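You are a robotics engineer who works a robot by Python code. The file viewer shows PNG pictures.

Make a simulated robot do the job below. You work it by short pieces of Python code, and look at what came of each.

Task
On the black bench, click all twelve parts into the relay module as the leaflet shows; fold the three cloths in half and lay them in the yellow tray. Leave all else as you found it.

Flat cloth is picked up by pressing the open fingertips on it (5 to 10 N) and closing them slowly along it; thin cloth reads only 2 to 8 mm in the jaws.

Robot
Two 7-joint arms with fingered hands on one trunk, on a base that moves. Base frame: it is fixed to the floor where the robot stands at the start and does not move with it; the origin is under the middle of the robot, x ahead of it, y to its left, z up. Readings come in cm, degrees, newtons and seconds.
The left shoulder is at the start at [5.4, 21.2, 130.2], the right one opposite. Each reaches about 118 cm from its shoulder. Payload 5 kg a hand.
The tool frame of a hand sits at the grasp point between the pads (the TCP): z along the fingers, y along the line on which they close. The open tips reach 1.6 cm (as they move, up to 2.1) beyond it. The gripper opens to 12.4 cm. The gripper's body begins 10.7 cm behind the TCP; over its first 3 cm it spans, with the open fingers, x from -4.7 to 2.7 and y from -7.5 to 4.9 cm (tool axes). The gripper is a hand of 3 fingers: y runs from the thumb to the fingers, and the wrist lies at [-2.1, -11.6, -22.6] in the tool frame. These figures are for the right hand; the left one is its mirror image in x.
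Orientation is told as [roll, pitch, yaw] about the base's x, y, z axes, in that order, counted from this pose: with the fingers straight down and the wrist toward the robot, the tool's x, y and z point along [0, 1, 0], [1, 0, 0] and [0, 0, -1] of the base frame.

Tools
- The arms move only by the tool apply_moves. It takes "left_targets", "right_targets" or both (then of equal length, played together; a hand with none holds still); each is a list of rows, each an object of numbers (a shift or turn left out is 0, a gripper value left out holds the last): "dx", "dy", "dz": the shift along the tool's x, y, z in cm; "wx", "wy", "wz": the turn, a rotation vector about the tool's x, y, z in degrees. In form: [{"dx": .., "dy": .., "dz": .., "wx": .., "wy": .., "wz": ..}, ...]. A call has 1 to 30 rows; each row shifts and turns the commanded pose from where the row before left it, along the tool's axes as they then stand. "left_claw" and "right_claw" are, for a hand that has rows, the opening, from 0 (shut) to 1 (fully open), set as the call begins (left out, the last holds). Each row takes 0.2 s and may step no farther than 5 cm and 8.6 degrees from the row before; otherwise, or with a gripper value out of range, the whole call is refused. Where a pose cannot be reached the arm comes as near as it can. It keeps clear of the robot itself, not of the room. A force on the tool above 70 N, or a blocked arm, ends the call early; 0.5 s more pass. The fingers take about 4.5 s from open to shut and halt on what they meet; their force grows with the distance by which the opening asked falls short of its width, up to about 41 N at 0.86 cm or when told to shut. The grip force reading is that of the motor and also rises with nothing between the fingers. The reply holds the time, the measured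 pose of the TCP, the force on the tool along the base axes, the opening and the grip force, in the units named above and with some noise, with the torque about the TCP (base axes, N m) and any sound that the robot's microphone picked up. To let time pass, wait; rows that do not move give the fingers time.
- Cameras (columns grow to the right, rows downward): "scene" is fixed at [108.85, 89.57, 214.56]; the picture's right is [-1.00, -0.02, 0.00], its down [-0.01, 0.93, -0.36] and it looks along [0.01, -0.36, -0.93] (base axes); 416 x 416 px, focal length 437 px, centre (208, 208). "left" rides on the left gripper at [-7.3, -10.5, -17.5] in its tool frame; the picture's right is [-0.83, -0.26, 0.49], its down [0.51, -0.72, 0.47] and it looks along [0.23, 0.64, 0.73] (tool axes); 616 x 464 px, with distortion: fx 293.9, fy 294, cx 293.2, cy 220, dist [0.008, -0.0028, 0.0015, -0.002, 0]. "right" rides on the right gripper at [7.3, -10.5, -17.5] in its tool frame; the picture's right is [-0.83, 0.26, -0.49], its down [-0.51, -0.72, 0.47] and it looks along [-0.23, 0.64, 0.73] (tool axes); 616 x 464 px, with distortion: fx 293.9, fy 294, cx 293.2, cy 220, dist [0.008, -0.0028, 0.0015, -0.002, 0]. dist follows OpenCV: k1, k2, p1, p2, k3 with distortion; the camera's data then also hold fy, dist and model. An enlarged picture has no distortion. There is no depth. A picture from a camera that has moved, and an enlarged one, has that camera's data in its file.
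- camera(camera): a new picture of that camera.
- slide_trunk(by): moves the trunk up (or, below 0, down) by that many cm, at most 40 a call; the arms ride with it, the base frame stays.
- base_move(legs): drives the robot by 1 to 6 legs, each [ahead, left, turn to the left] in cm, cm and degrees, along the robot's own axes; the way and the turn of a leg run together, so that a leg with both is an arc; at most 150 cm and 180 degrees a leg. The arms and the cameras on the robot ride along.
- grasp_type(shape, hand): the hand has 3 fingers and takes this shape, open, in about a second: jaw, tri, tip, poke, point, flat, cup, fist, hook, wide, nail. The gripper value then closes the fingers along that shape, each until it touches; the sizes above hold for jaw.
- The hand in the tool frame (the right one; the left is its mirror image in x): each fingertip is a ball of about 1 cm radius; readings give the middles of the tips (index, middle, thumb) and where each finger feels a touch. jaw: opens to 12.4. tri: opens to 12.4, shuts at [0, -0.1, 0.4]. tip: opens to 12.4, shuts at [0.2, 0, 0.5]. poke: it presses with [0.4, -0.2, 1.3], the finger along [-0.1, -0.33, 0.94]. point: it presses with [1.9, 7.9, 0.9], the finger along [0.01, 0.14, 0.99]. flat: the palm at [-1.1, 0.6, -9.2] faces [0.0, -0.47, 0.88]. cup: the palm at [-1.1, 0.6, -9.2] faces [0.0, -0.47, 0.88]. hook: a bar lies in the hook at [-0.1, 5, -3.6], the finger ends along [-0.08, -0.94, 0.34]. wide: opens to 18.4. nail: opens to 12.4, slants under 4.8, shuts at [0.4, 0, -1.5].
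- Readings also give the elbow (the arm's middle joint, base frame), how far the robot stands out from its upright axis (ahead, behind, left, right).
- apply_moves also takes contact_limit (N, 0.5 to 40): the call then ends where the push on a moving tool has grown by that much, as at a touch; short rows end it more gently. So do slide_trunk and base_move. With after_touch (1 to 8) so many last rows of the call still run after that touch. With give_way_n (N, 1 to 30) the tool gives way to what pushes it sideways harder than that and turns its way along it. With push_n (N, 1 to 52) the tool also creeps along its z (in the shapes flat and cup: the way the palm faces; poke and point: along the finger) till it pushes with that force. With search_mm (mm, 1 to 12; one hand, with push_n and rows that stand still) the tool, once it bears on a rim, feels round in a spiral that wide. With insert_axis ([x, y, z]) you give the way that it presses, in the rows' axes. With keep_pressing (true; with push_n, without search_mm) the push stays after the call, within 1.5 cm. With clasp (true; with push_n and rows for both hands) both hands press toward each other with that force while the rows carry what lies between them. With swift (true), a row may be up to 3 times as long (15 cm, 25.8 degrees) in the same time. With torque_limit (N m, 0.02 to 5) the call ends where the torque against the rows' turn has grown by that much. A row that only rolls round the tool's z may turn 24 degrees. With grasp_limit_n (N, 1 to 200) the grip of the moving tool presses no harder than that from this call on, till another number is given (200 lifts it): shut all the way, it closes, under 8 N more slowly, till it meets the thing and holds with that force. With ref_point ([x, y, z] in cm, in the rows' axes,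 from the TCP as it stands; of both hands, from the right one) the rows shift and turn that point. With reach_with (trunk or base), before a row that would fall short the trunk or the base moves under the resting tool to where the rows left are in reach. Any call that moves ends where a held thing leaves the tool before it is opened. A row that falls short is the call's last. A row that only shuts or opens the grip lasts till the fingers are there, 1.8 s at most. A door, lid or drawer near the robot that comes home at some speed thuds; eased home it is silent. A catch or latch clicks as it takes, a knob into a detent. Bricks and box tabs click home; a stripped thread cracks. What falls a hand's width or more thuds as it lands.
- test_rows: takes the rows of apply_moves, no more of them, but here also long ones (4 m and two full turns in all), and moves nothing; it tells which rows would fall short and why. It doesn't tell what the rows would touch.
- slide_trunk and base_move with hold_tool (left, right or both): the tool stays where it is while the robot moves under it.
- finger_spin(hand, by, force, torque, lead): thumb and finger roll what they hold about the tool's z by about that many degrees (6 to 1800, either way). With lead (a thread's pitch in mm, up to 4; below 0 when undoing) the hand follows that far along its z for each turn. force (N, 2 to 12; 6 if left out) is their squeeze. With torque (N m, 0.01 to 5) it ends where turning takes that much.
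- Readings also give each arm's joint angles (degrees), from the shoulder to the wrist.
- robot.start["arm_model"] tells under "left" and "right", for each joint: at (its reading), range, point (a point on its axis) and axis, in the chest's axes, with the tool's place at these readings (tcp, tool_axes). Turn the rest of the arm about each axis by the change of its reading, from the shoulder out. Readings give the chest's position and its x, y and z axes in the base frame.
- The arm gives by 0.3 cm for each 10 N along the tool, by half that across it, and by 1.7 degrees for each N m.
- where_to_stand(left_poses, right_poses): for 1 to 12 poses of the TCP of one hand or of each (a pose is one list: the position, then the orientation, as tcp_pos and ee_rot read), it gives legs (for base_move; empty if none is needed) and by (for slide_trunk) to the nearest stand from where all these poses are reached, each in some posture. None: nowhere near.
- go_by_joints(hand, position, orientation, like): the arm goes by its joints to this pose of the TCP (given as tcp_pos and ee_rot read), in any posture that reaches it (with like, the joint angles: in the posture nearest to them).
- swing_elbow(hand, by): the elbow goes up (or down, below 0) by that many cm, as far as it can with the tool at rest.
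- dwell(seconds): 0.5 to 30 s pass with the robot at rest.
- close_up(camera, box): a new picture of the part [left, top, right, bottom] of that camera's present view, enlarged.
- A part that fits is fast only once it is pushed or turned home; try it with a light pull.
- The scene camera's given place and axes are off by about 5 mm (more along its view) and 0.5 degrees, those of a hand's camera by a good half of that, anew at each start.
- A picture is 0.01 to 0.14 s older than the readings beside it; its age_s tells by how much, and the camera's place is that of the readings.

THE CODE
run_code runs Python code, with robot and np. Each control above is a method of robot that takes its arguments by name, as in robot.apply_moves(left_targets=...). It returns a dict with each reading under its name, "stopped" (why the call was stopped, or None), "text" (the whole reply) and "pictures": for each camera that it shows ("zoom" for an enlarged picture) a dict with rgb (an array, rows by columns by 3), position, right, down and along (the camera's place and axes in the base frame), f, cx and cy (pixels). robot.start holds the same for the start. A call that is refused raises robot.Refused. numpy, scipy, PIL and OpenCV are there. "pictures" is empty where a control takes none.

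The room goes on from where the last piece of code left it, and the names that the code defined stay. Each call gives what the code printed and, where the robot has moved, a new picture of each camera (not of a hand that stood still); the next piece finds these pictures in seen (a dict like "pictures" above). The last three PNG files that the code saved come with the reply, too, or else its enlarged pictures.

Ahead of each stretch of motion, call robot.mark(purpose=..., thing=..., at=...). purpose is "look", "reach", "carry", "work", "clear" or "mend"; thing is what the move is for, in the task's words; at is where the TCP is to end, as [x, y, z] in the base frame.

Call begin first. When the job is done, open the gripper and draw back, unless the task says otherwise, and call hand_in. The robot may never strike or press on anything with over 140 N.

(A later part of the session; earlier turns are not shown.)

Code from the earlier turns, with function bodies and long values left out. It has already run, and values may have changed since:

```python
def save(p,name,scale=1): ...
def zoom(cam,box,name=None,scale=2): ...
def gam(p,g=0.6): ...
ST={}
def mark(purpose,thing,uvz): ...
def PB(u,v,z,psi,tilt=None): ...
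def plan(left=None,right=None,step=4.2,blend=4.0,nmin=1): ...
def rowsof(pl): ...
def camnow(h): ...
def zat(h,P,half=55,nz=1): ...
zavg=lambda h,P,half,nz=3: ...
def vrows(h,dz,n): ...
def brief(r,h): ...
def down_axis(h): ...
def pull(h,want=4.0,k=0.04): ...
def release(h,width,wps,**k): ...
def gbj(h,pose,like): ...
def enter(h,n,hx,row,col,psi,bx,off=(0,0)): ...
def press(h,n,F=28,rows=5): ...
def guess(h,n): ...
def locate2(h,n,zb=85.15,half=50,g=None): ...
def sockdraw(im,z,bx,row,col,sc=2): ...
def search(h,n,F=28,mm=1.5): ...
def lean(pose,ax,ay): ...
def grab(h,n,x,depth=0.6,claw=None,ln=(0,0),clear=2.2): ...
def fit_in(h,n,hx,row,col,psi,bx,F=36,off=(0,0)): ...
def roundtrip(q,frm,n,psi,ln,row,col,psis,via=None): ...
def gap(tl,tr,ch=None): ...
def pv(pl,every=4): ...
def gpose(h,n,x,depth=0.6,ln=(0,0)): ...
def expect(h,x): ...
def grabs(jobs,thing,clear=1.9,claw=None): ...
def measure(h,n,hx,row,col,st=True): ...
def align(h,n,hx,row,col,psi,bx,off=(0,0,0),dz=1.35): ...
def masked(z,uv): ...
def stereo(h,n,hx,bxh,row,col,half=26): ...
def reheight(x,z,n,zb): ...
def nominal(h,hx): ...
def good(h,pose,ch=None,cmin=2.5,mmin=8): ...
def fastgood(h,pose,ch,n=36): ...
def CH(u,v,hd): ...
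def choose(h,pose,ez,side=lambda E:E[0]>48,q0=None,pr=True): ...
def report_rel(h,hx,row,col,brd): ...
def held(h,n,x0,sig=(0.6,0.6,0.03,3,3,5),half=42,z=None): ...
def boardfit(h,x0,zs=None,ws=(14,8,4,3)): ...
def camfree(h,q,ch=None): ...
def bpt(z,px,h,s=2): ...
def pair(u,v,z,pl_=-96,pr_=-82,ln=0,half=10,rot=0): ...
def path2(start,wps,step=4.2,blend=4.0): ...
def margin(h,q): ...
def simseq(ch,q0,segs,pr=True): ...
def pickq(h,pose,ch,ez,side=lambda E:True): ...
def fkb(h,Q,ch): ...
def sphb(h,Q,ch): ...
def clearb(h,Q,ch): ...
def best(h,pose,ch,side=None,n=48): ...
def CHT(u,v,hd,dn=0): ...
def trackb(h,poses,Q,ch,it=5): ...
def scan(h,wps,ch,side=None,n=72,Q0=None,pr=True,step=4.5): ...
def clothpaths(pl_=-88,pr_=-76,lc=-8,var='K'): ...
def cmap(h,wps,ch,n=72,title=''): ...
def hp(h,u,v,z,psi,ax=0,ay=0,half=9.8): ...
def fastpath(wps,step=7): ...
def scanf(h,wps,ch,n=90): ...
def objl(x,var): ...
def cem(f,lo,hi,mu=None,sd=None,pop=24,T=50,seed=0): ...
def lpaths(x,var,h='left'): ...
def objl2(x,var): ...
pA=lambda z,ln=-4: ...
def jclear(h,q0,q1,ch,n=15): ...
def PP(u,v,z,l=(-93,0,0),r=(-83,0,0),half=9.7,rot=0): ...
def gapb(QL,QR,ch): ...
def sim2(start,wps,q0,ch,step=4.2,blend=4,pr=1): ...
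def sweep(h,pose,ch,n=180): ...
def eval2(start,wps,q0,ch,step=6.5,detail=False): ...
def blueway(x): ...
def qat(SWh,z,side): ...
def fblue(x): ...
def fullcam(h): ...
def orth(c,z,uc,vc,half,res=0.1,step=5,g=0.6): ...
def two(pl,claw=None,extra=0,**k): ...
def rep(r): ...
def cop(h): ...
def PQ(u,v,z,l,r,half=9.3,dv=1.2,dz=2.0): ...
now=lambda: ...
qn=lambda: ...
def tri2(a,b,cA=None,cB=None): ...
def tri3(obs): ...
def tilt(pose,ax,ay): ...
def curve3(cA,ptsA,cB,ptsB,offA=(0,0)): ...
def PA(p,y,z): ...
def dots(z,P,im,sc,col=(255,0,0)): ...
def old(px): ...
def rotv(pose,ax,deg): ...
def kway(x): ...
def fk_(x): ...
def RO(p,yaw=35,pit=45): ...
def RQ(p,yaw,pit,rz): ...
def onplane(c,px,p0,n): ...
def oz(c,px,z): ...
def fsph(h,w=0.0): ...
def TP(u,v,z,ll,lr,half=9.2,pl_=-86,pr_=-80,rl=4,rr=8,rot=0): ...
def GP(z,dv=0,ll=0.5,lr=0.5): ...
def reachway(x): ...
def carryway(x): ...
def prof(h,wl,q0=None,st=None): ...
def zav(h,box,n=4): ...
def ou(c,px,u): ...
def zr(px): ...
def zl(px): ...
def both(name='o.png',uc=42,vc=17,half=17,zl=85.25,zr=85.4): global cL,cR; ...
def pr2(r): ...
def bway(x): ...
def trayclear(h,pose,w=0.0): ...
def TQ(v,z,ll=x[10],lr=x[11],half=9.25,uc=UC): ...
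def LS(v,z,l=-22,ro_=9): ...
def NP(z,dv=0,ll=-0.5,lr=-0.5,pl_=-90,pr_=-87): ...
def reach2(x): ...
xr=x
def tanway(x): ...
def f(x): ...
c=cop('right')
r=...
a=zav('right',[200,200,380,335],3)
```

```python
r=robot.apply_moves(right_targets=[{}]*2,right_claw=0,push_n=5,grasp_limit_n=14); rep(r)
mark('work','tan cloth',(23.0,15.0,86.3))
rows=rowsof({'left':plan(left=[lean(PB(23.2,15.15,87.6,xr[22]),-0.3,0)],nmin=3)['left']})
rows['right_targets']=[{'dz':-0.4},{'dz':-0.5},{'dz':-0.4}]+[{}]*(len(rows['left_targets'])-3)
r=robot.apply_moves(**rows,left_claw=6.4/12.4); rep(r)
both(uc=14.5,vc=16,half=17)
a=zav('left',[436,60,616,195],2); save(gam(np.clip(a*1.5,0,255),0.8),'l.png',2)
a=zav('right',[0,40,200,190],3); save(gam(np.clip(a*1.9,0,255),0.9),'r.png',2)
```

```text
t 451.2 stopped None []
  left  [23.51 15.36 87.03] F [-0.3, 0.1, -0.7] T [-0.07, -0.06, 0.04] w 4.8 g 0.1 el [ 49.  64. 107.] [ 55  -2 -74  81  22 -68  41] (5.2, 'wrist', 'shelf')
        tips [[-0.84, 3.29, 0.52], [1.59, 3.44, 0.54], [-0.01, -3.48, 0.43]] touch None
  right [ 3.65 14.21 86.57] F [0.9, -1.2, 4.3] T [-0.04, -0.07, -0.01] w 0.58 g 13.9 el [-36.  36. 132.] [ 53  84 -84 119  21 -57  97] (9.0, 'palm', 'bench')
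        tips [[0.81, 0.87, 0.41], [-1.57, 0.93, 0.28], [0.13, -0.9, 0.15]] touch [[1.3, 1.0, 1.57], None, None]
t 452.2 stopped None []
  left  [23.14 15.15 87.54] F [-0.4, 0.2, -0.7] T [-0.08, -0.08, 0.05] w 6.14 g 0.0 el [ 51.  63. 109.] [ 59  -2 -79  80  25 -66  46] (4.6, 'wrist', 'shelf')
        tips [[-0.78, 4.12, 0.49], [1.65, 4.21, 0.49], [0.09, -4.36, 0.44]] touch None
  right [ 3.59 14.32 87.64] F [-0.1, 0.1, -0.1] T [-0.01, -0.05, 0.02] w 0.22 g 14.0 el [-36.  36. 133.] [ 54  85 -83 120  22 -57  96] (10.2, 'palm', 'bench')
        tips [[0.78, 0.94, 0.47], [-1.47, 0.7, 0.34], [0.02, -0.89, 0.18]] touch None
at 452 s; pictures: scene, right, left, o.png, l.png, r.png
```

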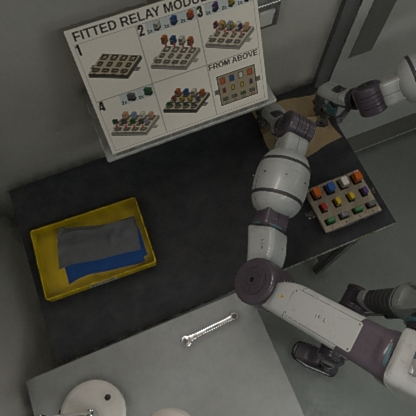

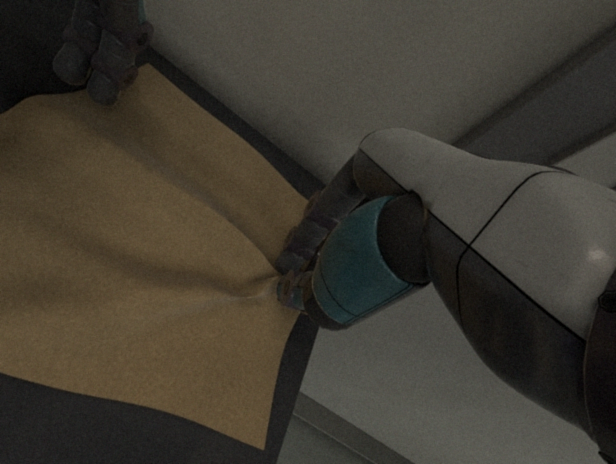

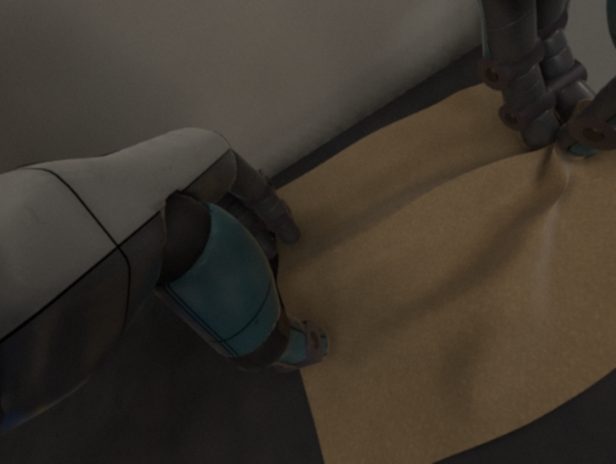

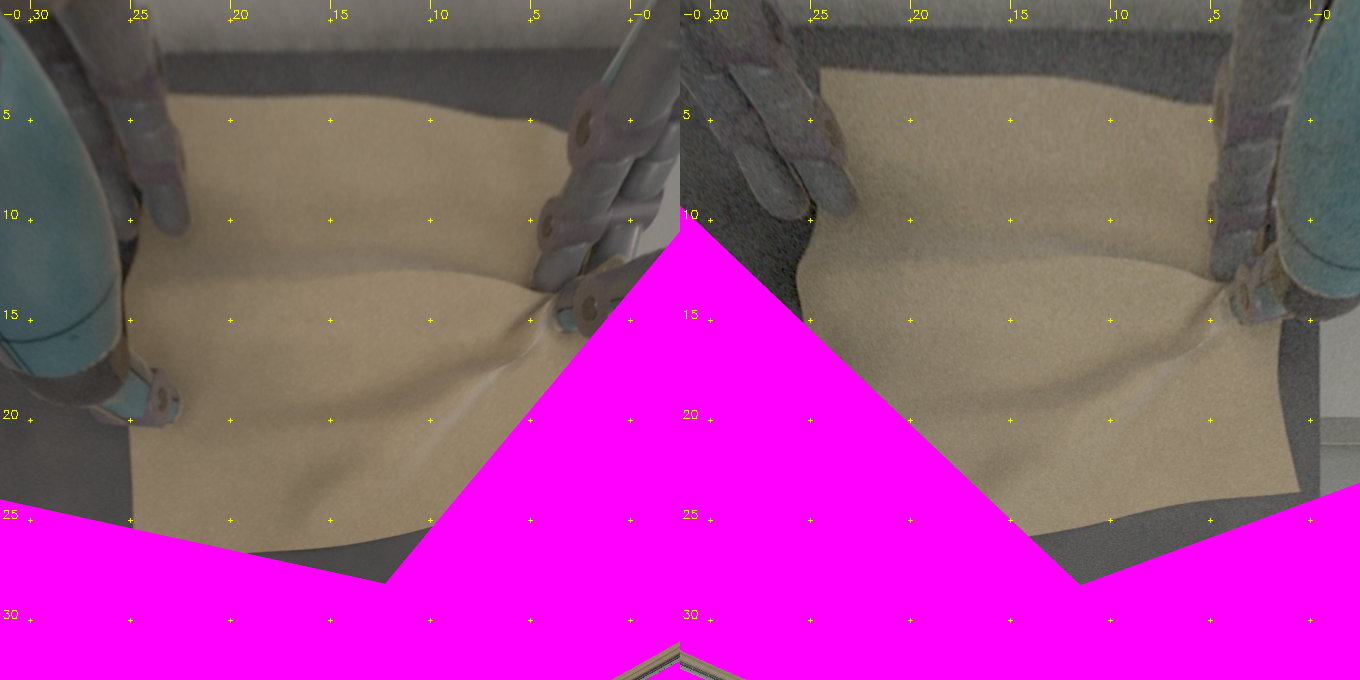

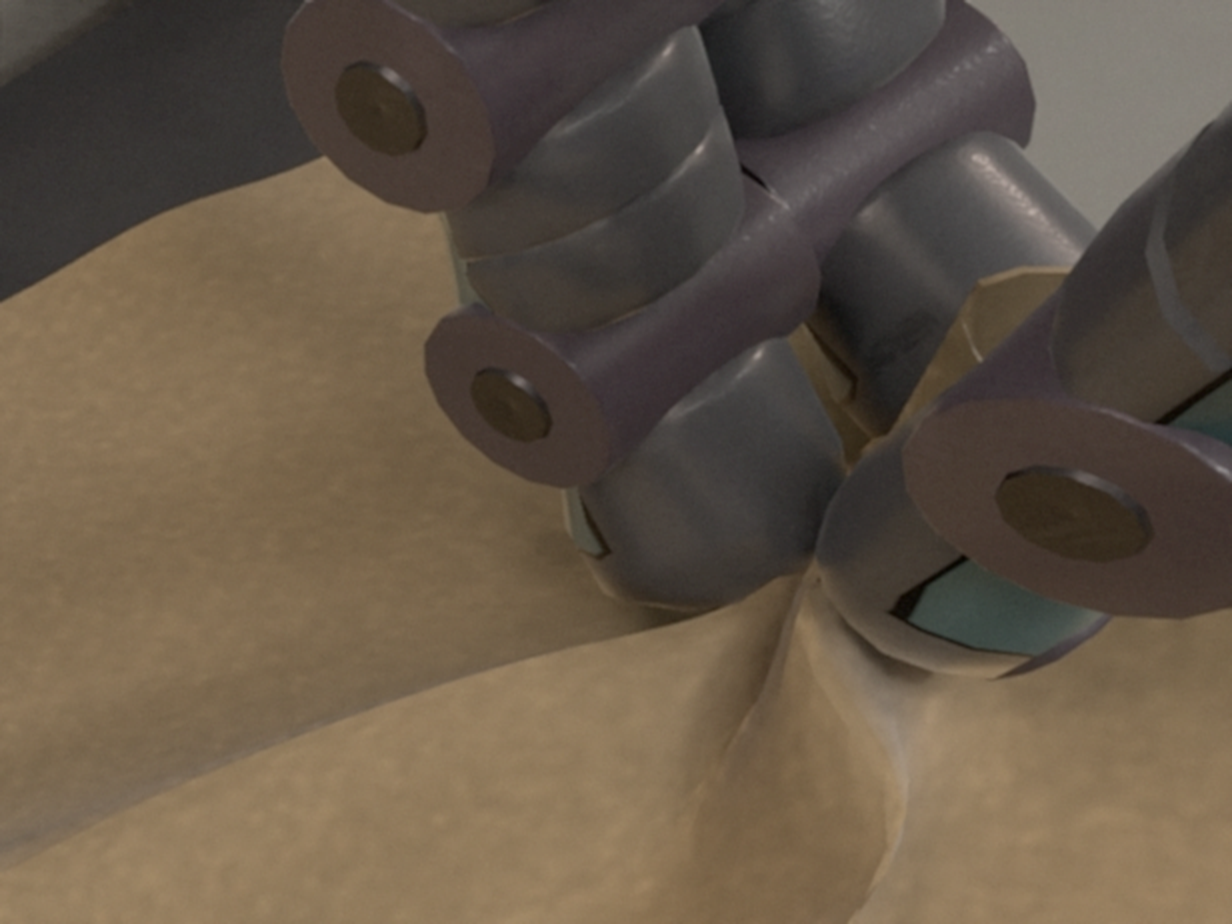

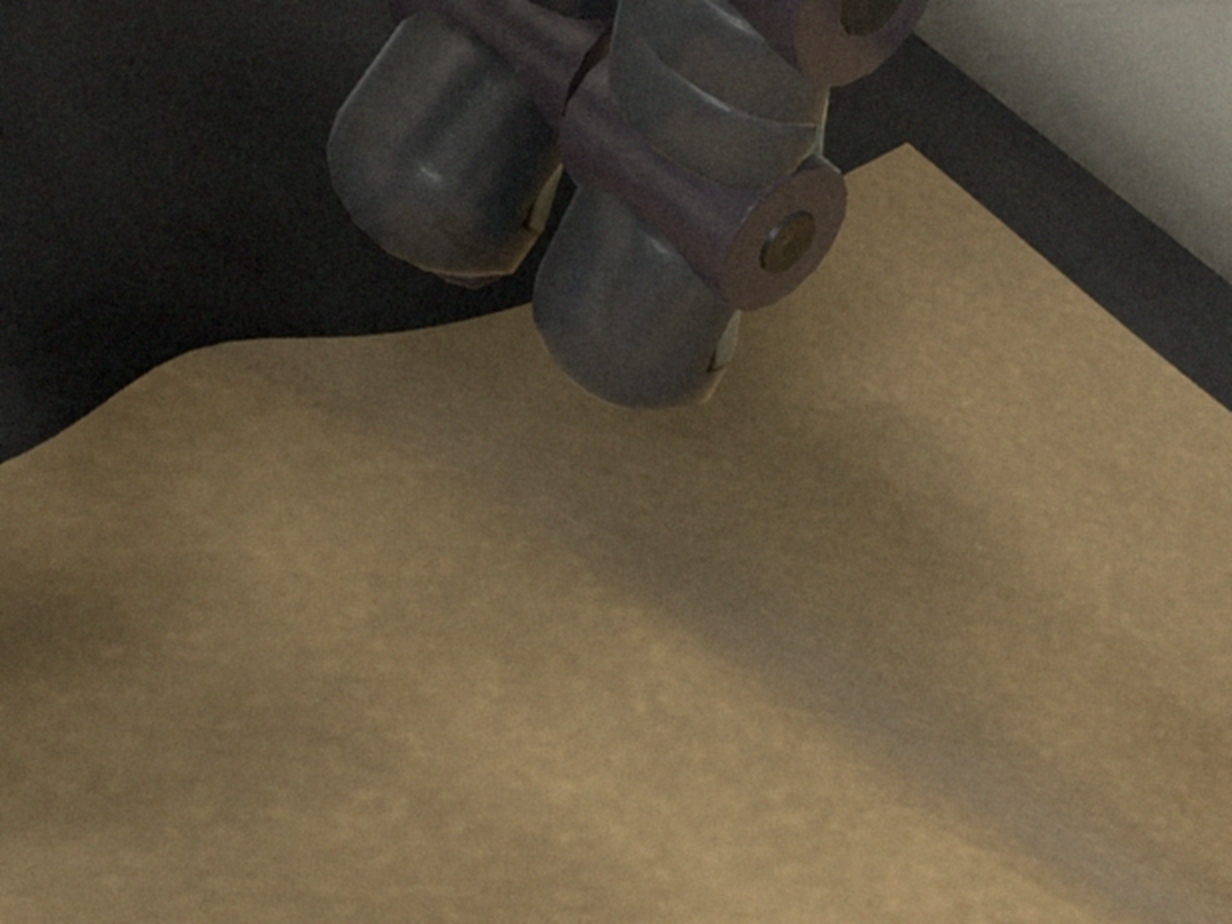

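```python
r=two(plan(left=[lean(PB(22.7,15.2,86.85,-93),0.0,0)],step=1.2),grasp_limit_n=32)
F0={h:(np.array(ST[h+'_ft_force']),np.array(ST[h+'_ft_torque'])) for h in ('left','right')}
r=robot.apply_moves(left_targets=[{}]*3,push_n=8); rep(r); c=cop('left'); print(c)
r=robot.apply_moves(left_targets=[{'wx':float(np.clip(-(c[1]+1.2)*0.25,-0.8,0.8)),'dz':0.07},{'dz':0.06},{'dz':0.05},{'dz':0.03},{},{}],left_claw=2.0/12.4,push_n=8); rep(r); pr2(r); print(cop('left'))
both(uc=14.5,vc=16,half=17)
a=zav('right',[0,40,200,190],3); save(gam(np.clip(a*1.9,0,255),0.8),'r.png',2)
a=zav('left',[230,200,410,335],2); save(gam(np.clip(a*1.5,0,255),0.8),'l.png',2)
```

```text
t 453.5 stopped None []
  left  [22.76 15.21 86.9 ] F [-0.3, 0.2, -0.6] T [-0.08, -0.06, 0.05] w 6.14 g 0.1 el [ 52.  62. 111.] [ 62  -1 -83  80  30 -62  44] (4.8, 'wrist', 'shelf')
        tips [[-0.78, 4.12, 0.49], [1.65, 4.21, 0.49], [0.09, -4.36, 0.44]] touch None
  right [ 3.59 14.3  87.66] F [0.0, -0.2, 0.1] T [0.03, -0.02, 0.02] w 0.19 g 14.0 el [-36.  36. 133.] [ 53  85 -83 120  22 -57  96] (10.1, 'palm', 'bench')
        tips [[0.89, 0.94, 0.49], [-1.47, 0.7, 0.34], [0.18, -0.95, 0.16]] touch None
t 454.7 stopped None []
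  left  [22.74 15.2  86.35] F [0.5, 1.0, 9.4] T [0.09, -0.12, 0.07] w 6.37 g 0.1 el [ 52.  62. 111.] [ 62  -1 -83  79  30 -62  43] (5.3, 'wrist', 'shelf')
        tips [[-0.78, 4.12, 0.49], [1.56, 4.11, 0.48], [0.14, -4.31, 0.37]] touch [None, None, [-0.39, -4.94, 1.63]]
  right [ 3.57 14.39 87.62] F [0.1, 0.1, 0.0] T [-0.02, -0.02, -0.01] w 0.19 g 13.8 el [-36.  36. 133.] [ 53  85 -83 120  22 -57  96] (10.2, 'palm', 'bench')
        tips [[0.89, 0.94, 0.49], [-1.47, 0.7, 0.34], [0.18, -0.95, 0.16]] touch None
[ 1.   -1.31 10.  ]
t 457.3 stopped None []
  left  [22.71 15.07 86.21] F [1.2, -1.0, 14.0] T [-0.06, -0.09, 0.07] w 0.75 g 1.6 el [ 51.  62. 111.] [ 62  -1 -83  79  30 -61  43] (5.5, 'wrist', 'shelf')
        tips [[-0.8, 0.56, 0.31], [1.51, 0.68, 0.34], [-0.01, -1.13, 0.09]] touch [None, None, [-0.49, -1.24, 1.21]]
  right [ 3.58 14.39 87.65] F [0.1, 0.3, -0.1] T [-0.03, -0.05, -0.01] w 0.18 g 14.2 el [-36.  36. 133.] [ 53  85 -83 120  22 -57  96] (10.2, 'palm', 'bench')
        tips [[0.89, 0.94, 0.49], [-1.47, 0.7, 0.34], [0.18, -0.95, 0.16]] touch None
    left_mean force: [1.73, -1.09, 13.45]
    right_mean force: [0.2, 0.27, -0.1]
[ 0.14 -0.23 14.59]
at 457 s; pictures: scene, left, o.png, r.png, l.png
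```

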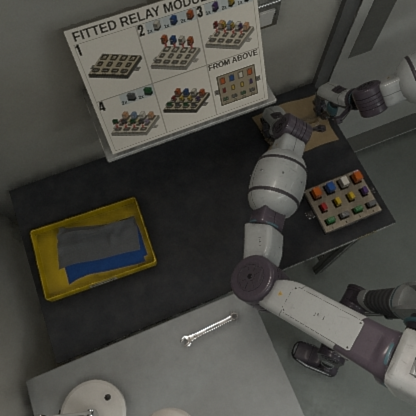

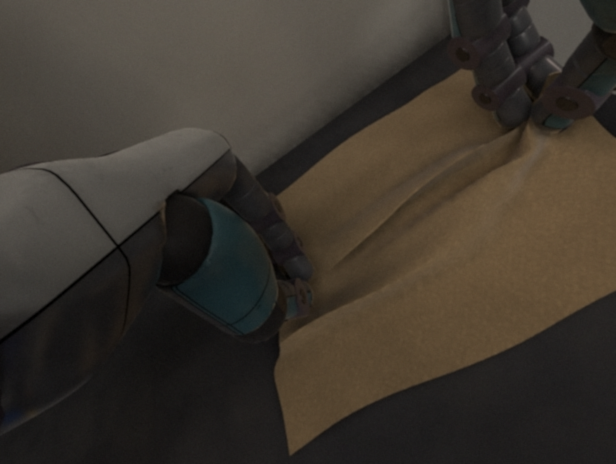

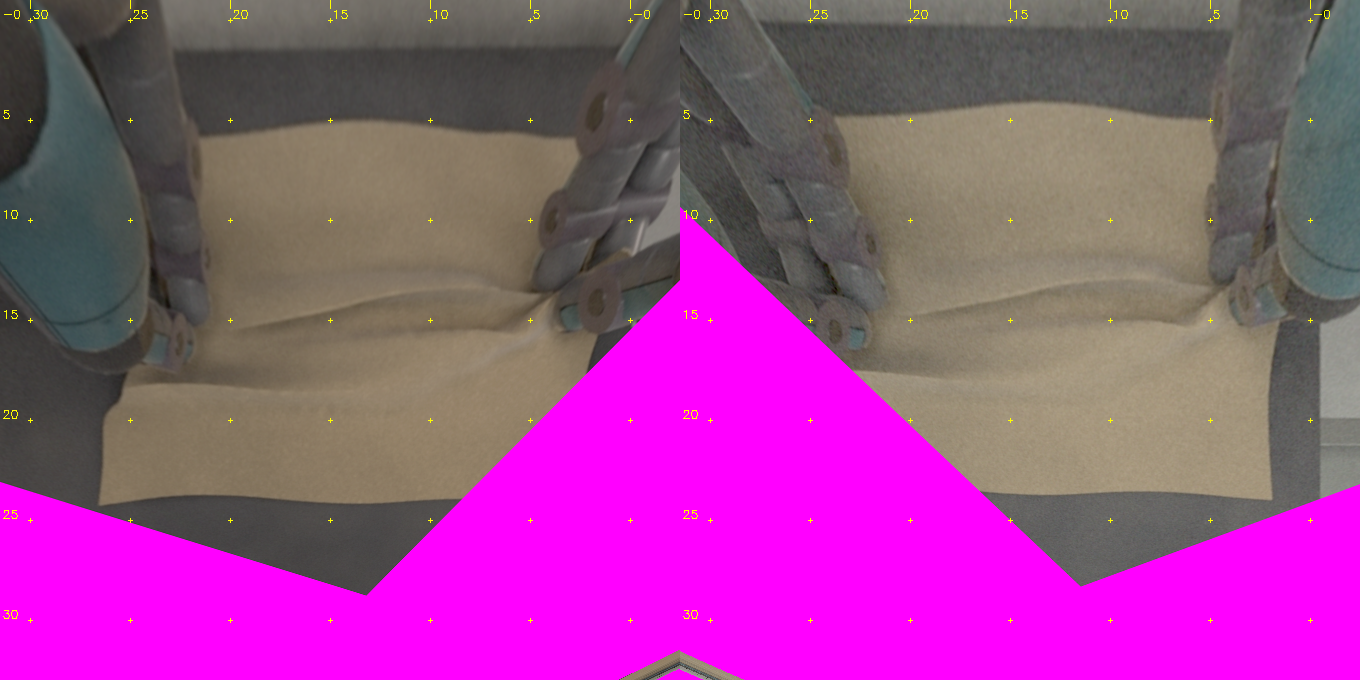

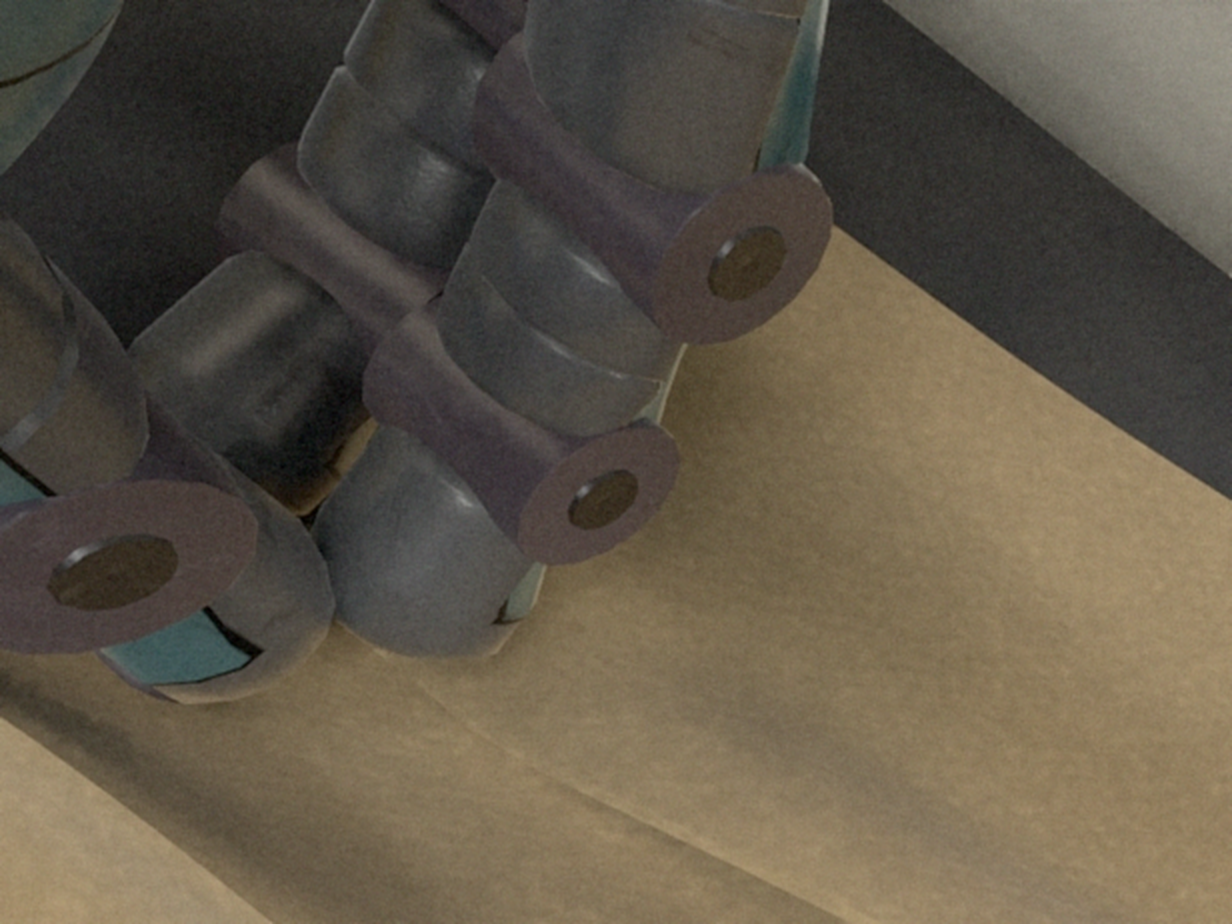

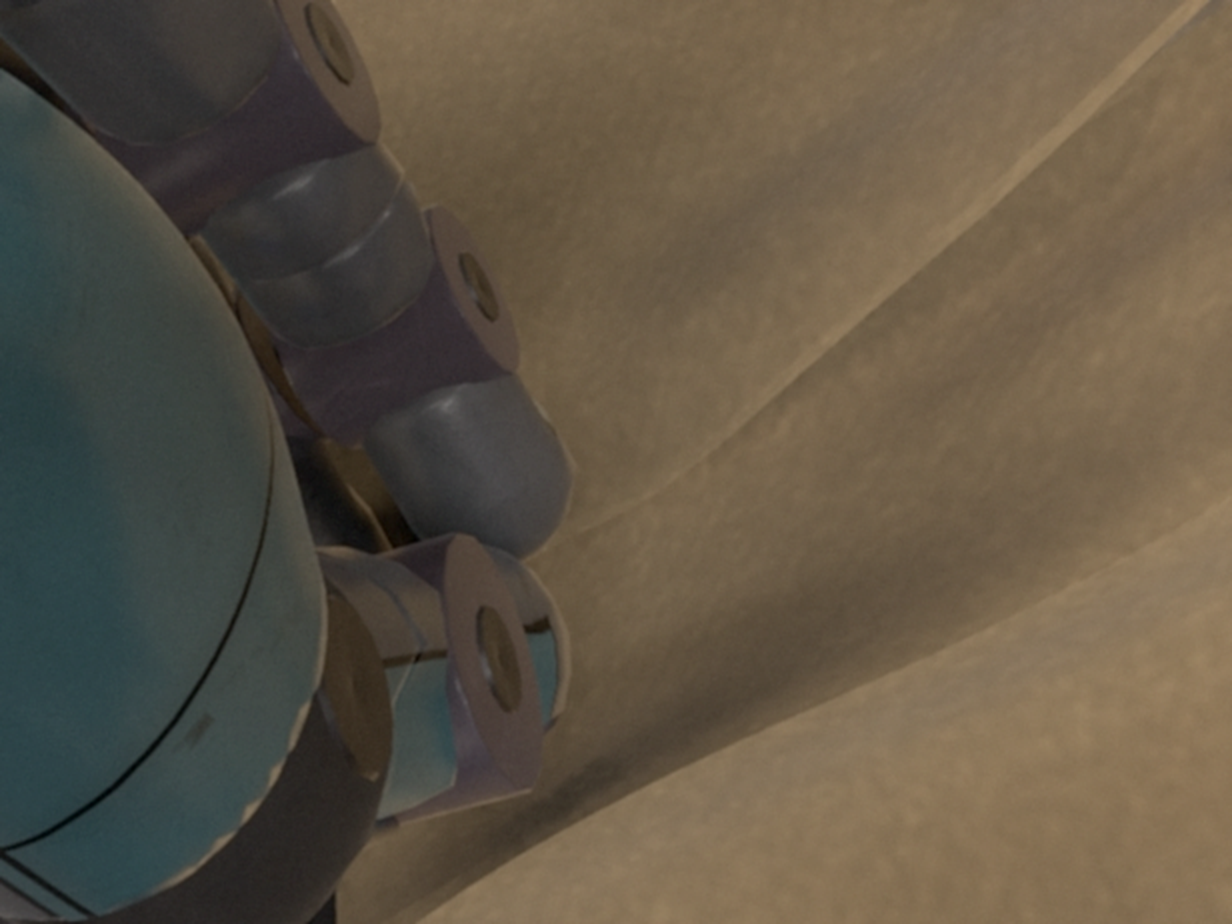

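```python
mark('mend','tan cloth',(23.2,15.3,88.5))
r=two(plan(left=[lean(PB(22.8,15.1,87.6,-93),0,0),lean(PB(23.3,15.4,88.6,-93),0,0)],step=1.0,blend=0.6),claw=2.0)
r=robot.apply_moves(left_targets=[{}],left_claw=4.2/12.4); rep(r)
both(uc=14.5,vc=16,half=17)
a=zav('right',[0,50,200,200],3); save(gam(np.clip(a*1.9,0,255),0.9),'r.png',2)
a=zav('left',[230,220,430,370],2); save(gam(np.clip(a*1.6,0,255),0.9),'l.png',2)
```

```text
t 458.4 stopped stopped in row 4 (left hand): the held thing left the tool; the commanded pose is now the measured one []
  left  [23.33 15.46 88.03] F [-0.6, 0.1, -0.5] T [-0.07, -0.1, 0.05] w 1.14 g 0.1 el [ 52.  62. 111.] [ 63   0 -82  81  31 -63  43] (3.9, 'wrist', 'shelf')
        tips [[-0.86, 1.51, 0.5], [1.54, 1.62, 0.52], [-0.05, -1.78, 0.31]] touch None
  right [ 3.59 14.3  87.74] F [-0.1, 0.2, 0.0] T [-0.02, -0.03, 0.0] w 0.18 g 14.1 el [-36.  36. 133.] [ 54  85 -83 120  22 -57  96] (10.2, 'palm', 'bench')
        tips [[0.89, 0.94, 0.49], [-1.47, 0.7, 0.34], [0.18, -0.95, 0.16]] touch None
t 459.4 stopped None []
  left  [23.34 15.43 88.04] F [-0.6, 0.2, -0.7] T [-0.08, -0.09, 0.06] w 4.08 g 0.0 el [ 52.  62. 111.] [ 63   0 -82  81  31 -63  43] (3.8, 'wrist', 'shelf')
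        tips [[-0.76, 3.02, 0.46], [1.5, 3.06, 0.54], [-0.07, -3.2, 0.4]] touch None
  right [ 3.6  14.29 87.75] F [-0.4, 0.0, -0.3] T [-0.01, -0.09, 0.02] w 0.18 g 14.6 el [-36.  36. 133.] [ 54  85 -83 120  22 -57  96] (10.3, 'palm', 'bench')
        tips [[0.89, 0.94, 0.49], [-1.47, 0.7, 0.34], [0.18, -0.95, 0.16]] touch None
at 459 s; pictures: scene, left, o.png, r.png, l.png
```

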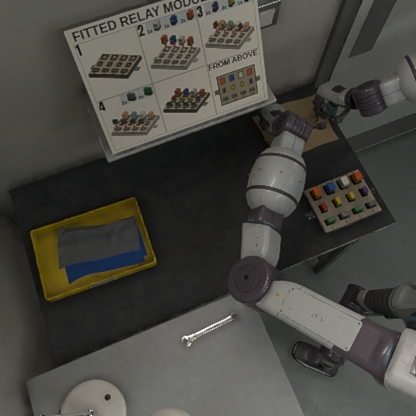

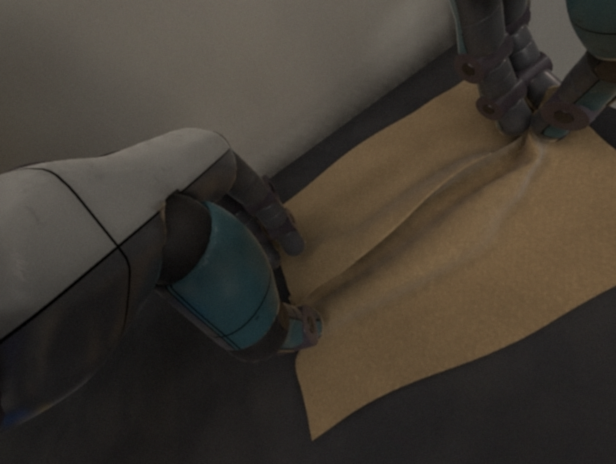

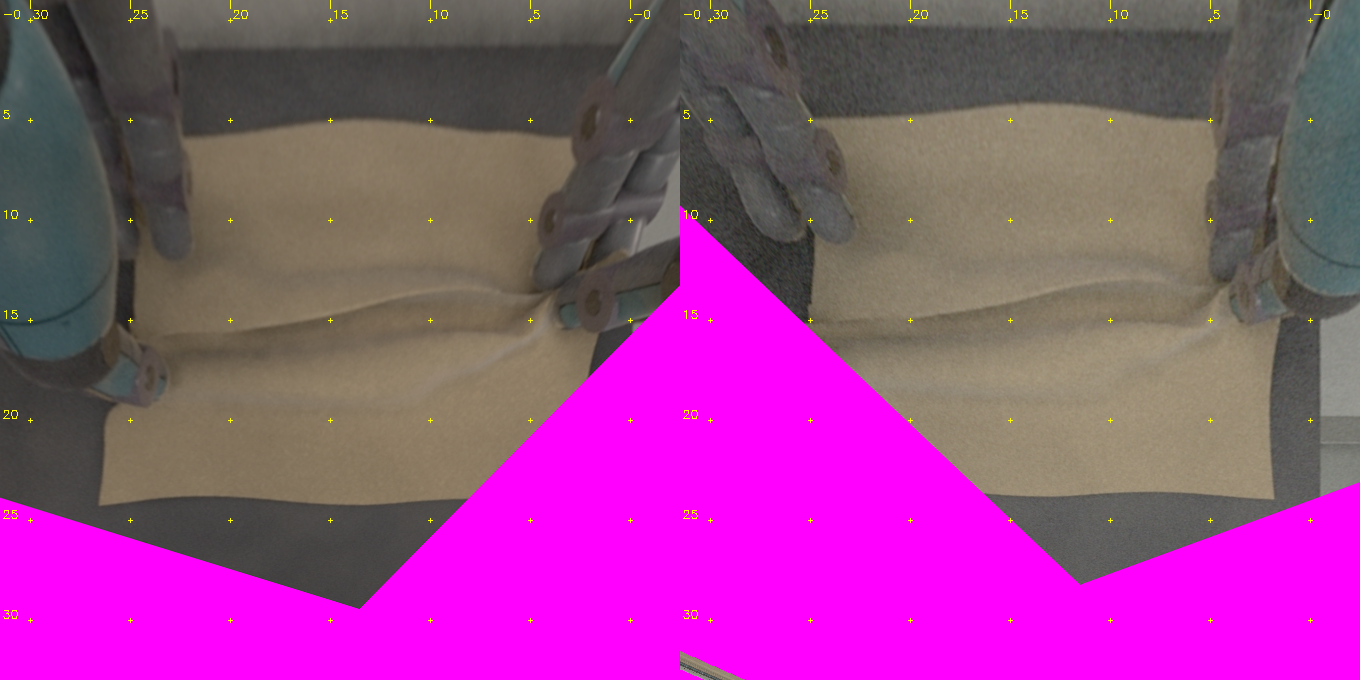

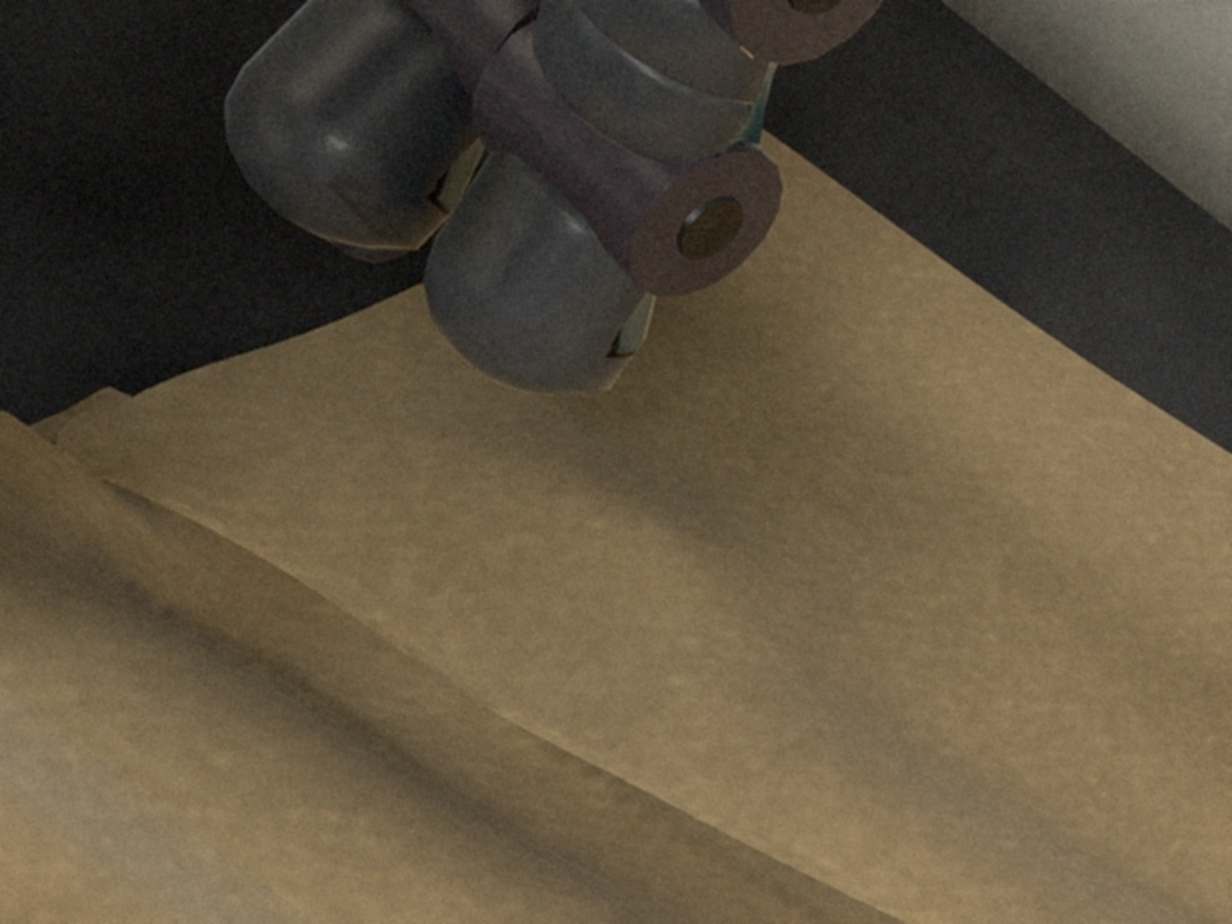

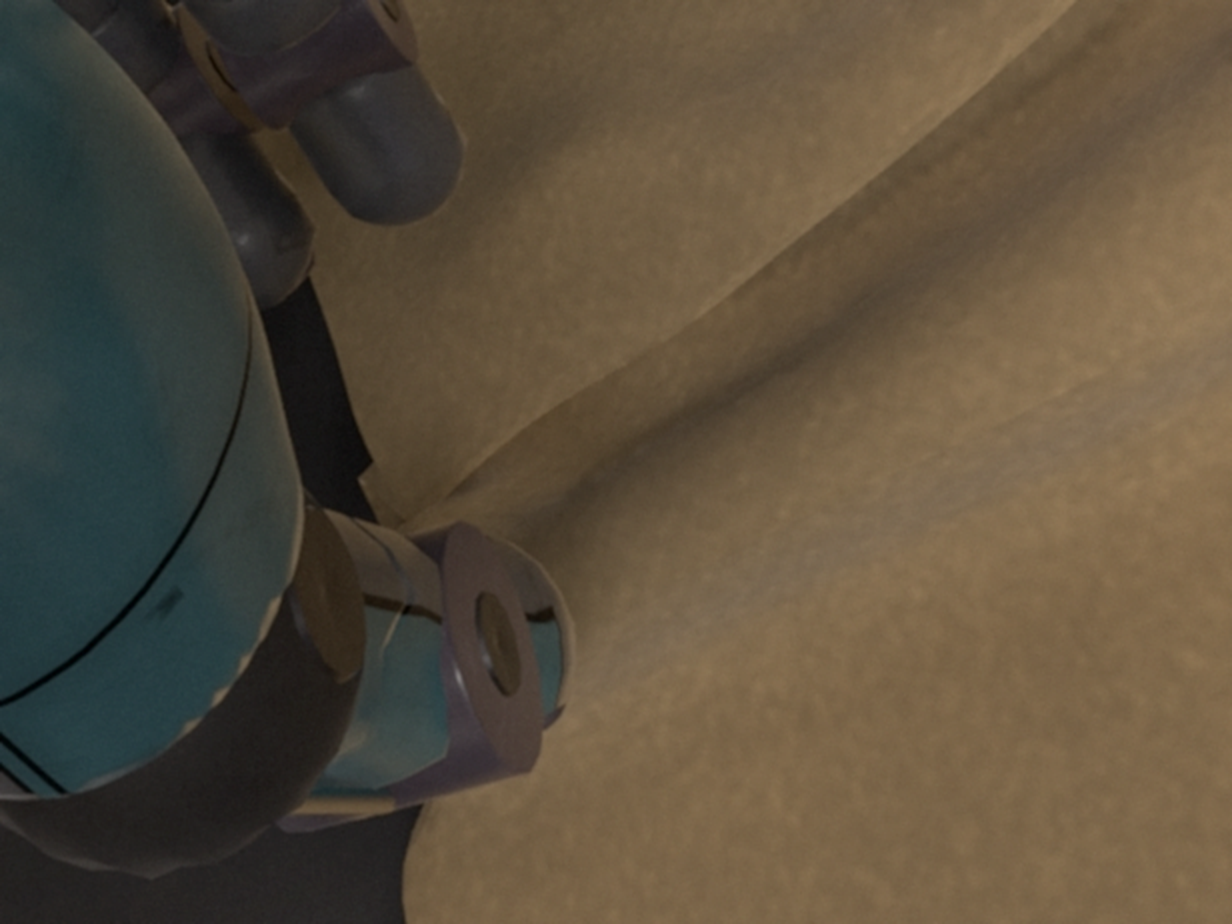

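```python
mark('look','tan cloth',(24.9,16.8,88.6))
r=two(plan(left=[lean(PB(24.9,16.8,88.6,-93),-3,0)],step=1.2),claw=6.0)
both(uc=14.5,vc=16,half=17)
a=zav('left',[250,240,430,400],3); save(gam(np.clip(a*1.8,0,255),0.9),'l.png',2)
z=zoom('scene',[245,95,325,175]); save(gam(z,0.6),'s.png',2)
```

```text
t 460.3 stopped None []
  left  [24.88 16.83 88.66] F [-0.8, 0.3, -0.7] T [-0.08, -0.12, 0.08] w 5.79 g 0.0 el [ 55.  65. 110.] [ 62   3 -82  86  27 -62  45] (5.5, 'wrist', 'shelf')
        tips [[-0.82, 3.9, 0.48], [1.56, 3.93, 0.5], [0.0, -4.14, 0.45]] touch None
  right [ 3.58 14.3  87.74] F [-0.1, 0.2, -0.3] T [-0.03, -0.06, 0.01] w 0.18 g 14.1 el [-36.  36. 133.] [ 54  85 -83 120  22 -57  96] (10.3, 'palm', 'bench')
        tips [[0.89, 0.94, 0.49], [-1.47, 0.7, 0.34], [0.18, -0.95, 0.16]] touch None
at 460 s; pictures: scene, left, o.png, l.png, s.png
```

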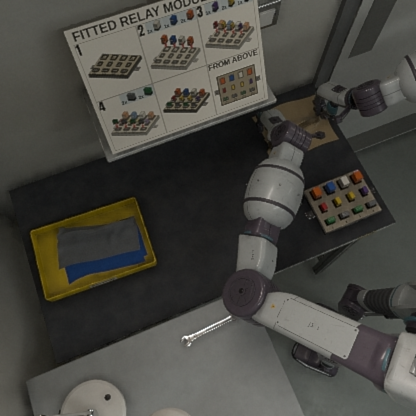

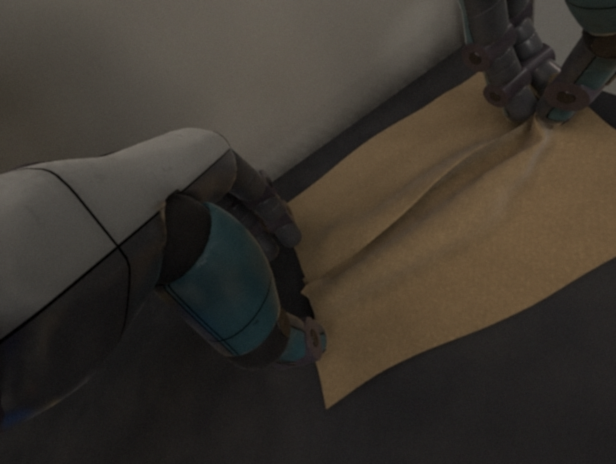

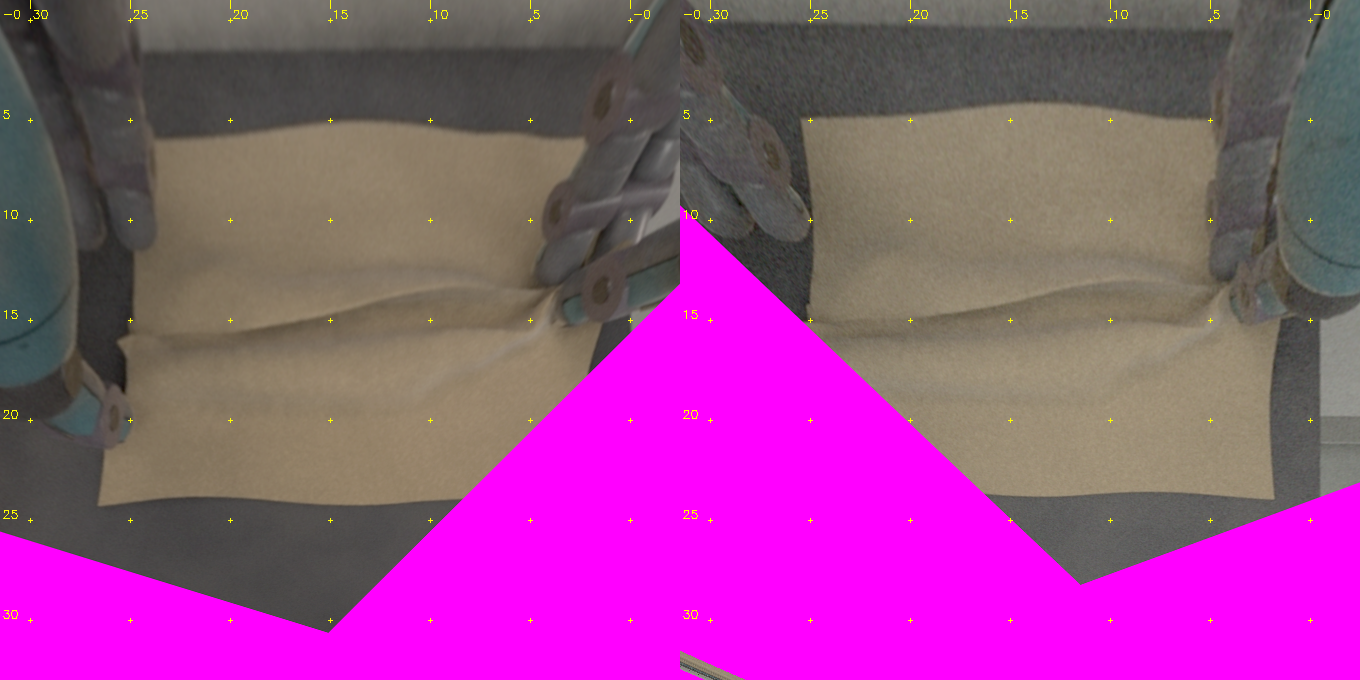

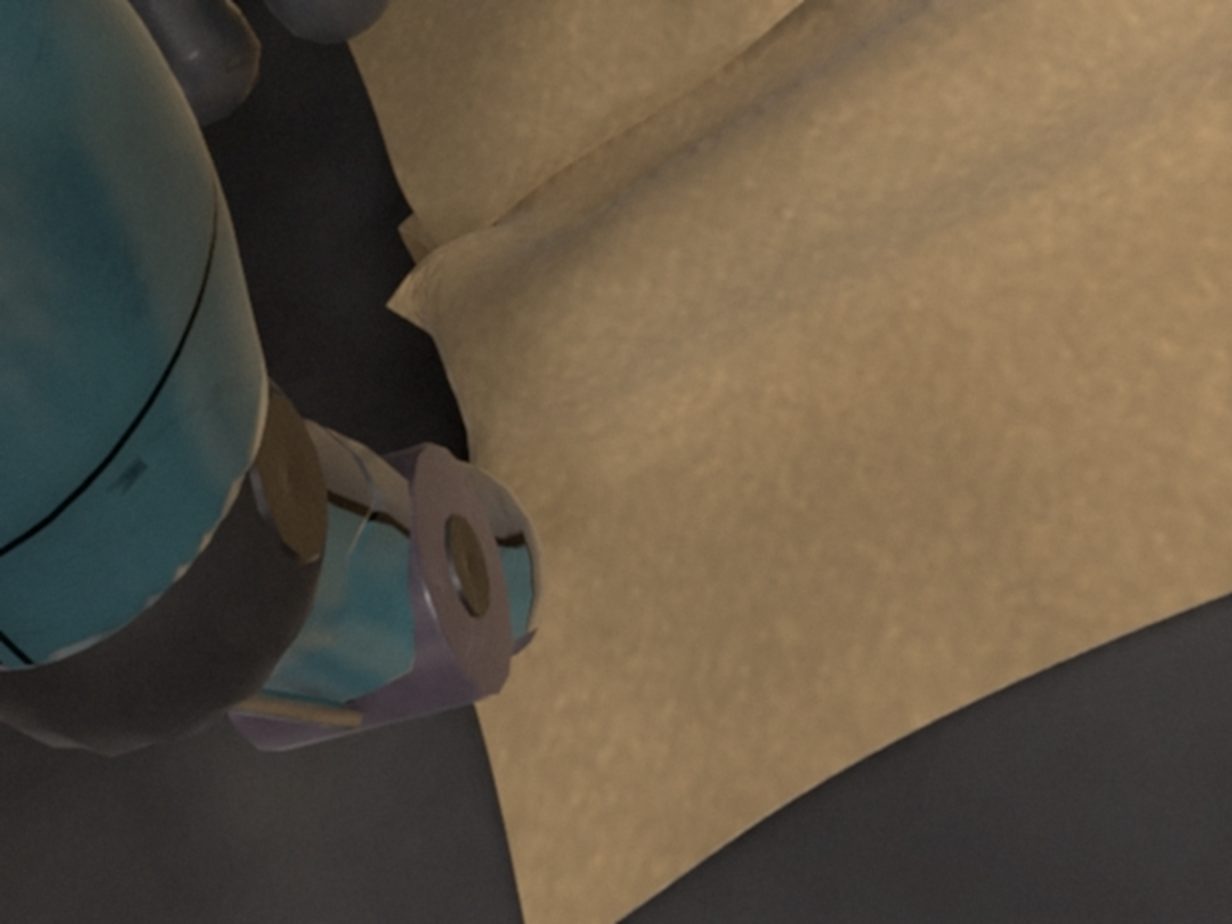

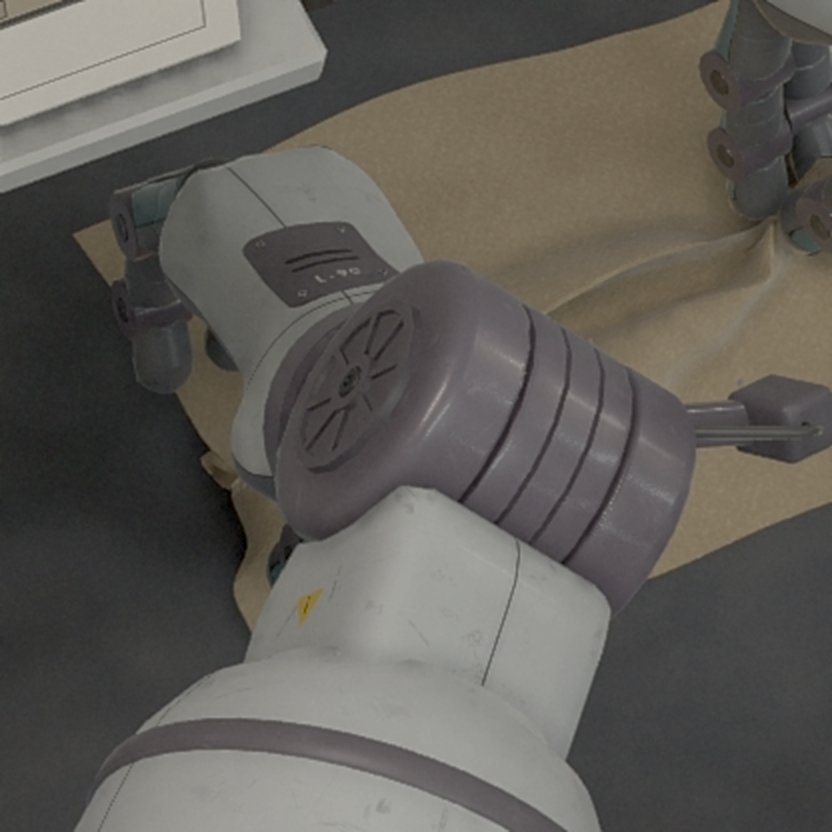

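```python
mark('mend','tan cloth',(23.0,16.6,86.3))
r=two(plan(left=[lean(PB(23.5,16.6,87.8,-93),0,0),lean(PB(23.0,16.6,86.85,-93),0.7,0)],step=1.2,blend=1))
F0={h:(np.array(ST[h+'_ft_force']),np.array(ST[h+'_ft_torque'])) for h in ('left','right')}
r=robot.apply_moves(left_targets=[{}]*3,push_n=7); rep(r); print(cop('left'))
r=robot.apply_moves(left_targets=[{}]*4,left_claw=8.8/12.4,push_n=7); rep(r); pr2(r); print(cop('left'))
both(uc=14.5,vc=16,half=17)
a=zav('left',[230,220,450,400],3); save(gam(np.clip(a*1.8,0,255),0.9),'l.png',2)
a=zav('right',[0,50,200,200],3); save(gam(np.clip(a*1.9,0,255),0.9),'r.png',2)
```

```text
t 461.7 stopped None []
  left  [23.02 16.56 86.84] F [-0.2, 0.2, -0.6] T [-0.08, -0.04, 0.04] w 5.79 g 0.0 el [ 52.  63. 110.] [ 61   0 -82  82  30 -64  43] (5.4, 'wrist', 'shelf')
        tips [[-0.82, 3.9, 0.48], [1.61, 3.95, 0.5], [0.0, -4.14, 0.45]] touch None
  right [ 3.6  14.29 87.74] F [0.0, 0.0, -0.1] T [0.0, -0.03, 0.0] w 0.18 g 14.6 el [-36.  36. 133.] [ 54  85 -83 120  22 -57  96] (10.3, 'palm', 'bench')
        tips [[0.89, 0.94, 0.49], [-1.47, 0.7, 0.34], [0.18, -0.95, 0.16]] touch None
t 462.9 stopped None []
  left  [23.   16.53 86.35] F [0.5, 1.4, 9.8] T [-0.17, -0.09, 0.07] w 5.98 g 0.1 el [ 52.  63. 110.] [ 61   0 -82  81  29 -63  43] (5.8, 'wrist', 'shelf')
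        tips [[-0.82, 3.9, 0.48], [1.65, 3.89, 0.56], [0.08, -4.1, 0.27]] touch [None, None, [-0.4, -4.74, 1.59]]
  right [ 3.58 14.38 87.68] F [0.1, -0.1, 0.0] T [0.01, 0.0, 0.0] w 0.18 g 14.1 el [-36.  36. 133.] [ 53  85 -83 120  22 -57  96] (10.1, 'palm', 'bench')
        tips [[0.89, 0.94, 0.49], [-1.47, 0.7, 0.34], [0.18, -0.95, 0.16]] touch None
[ 0.    1.11 10.4 ]
t 465.1 stopped None []
  left  [22.95 16.49 86.36] F [-0.1, -2.8, 6.1] T [-0.32, -0.12, 0.06] w 5.79 g 1.7 el [ 52.  63. 110.] [ 61   0 -82  82  29 -63  43] (5.8, 'wrist', 'shelf')
        tips [[-0.71, 4.14, 0.47], [1.61, 3.97, 0.32], [-0.12, -3.6, 0.3]] touch [[-1.32, 4.35, 1.58], None, None]
  right [ 3.58 14.33 87.72] F [0.1, 0.1, -0.1] T [-0.02, 0.01, -0.02] w 0.18 g 13.5 el [-36.  36. 133.] [ 54  85 -83 120  22 -57  96] (10.3, 'palm', 'bench')
        tips [[0.89, 0.94, 0.49], [-1.47, 0.7, 0.34], [0.18, -0.95, 0.16]] touch None
    left_mean force: [-0.07, -1.33, 7.59]
    right_mean force: [0.11, 0.1, 0.01]
[0.1  3.14 6.71]
at 465 s; pictures: scene, left, o.png, l.png, r.png
```

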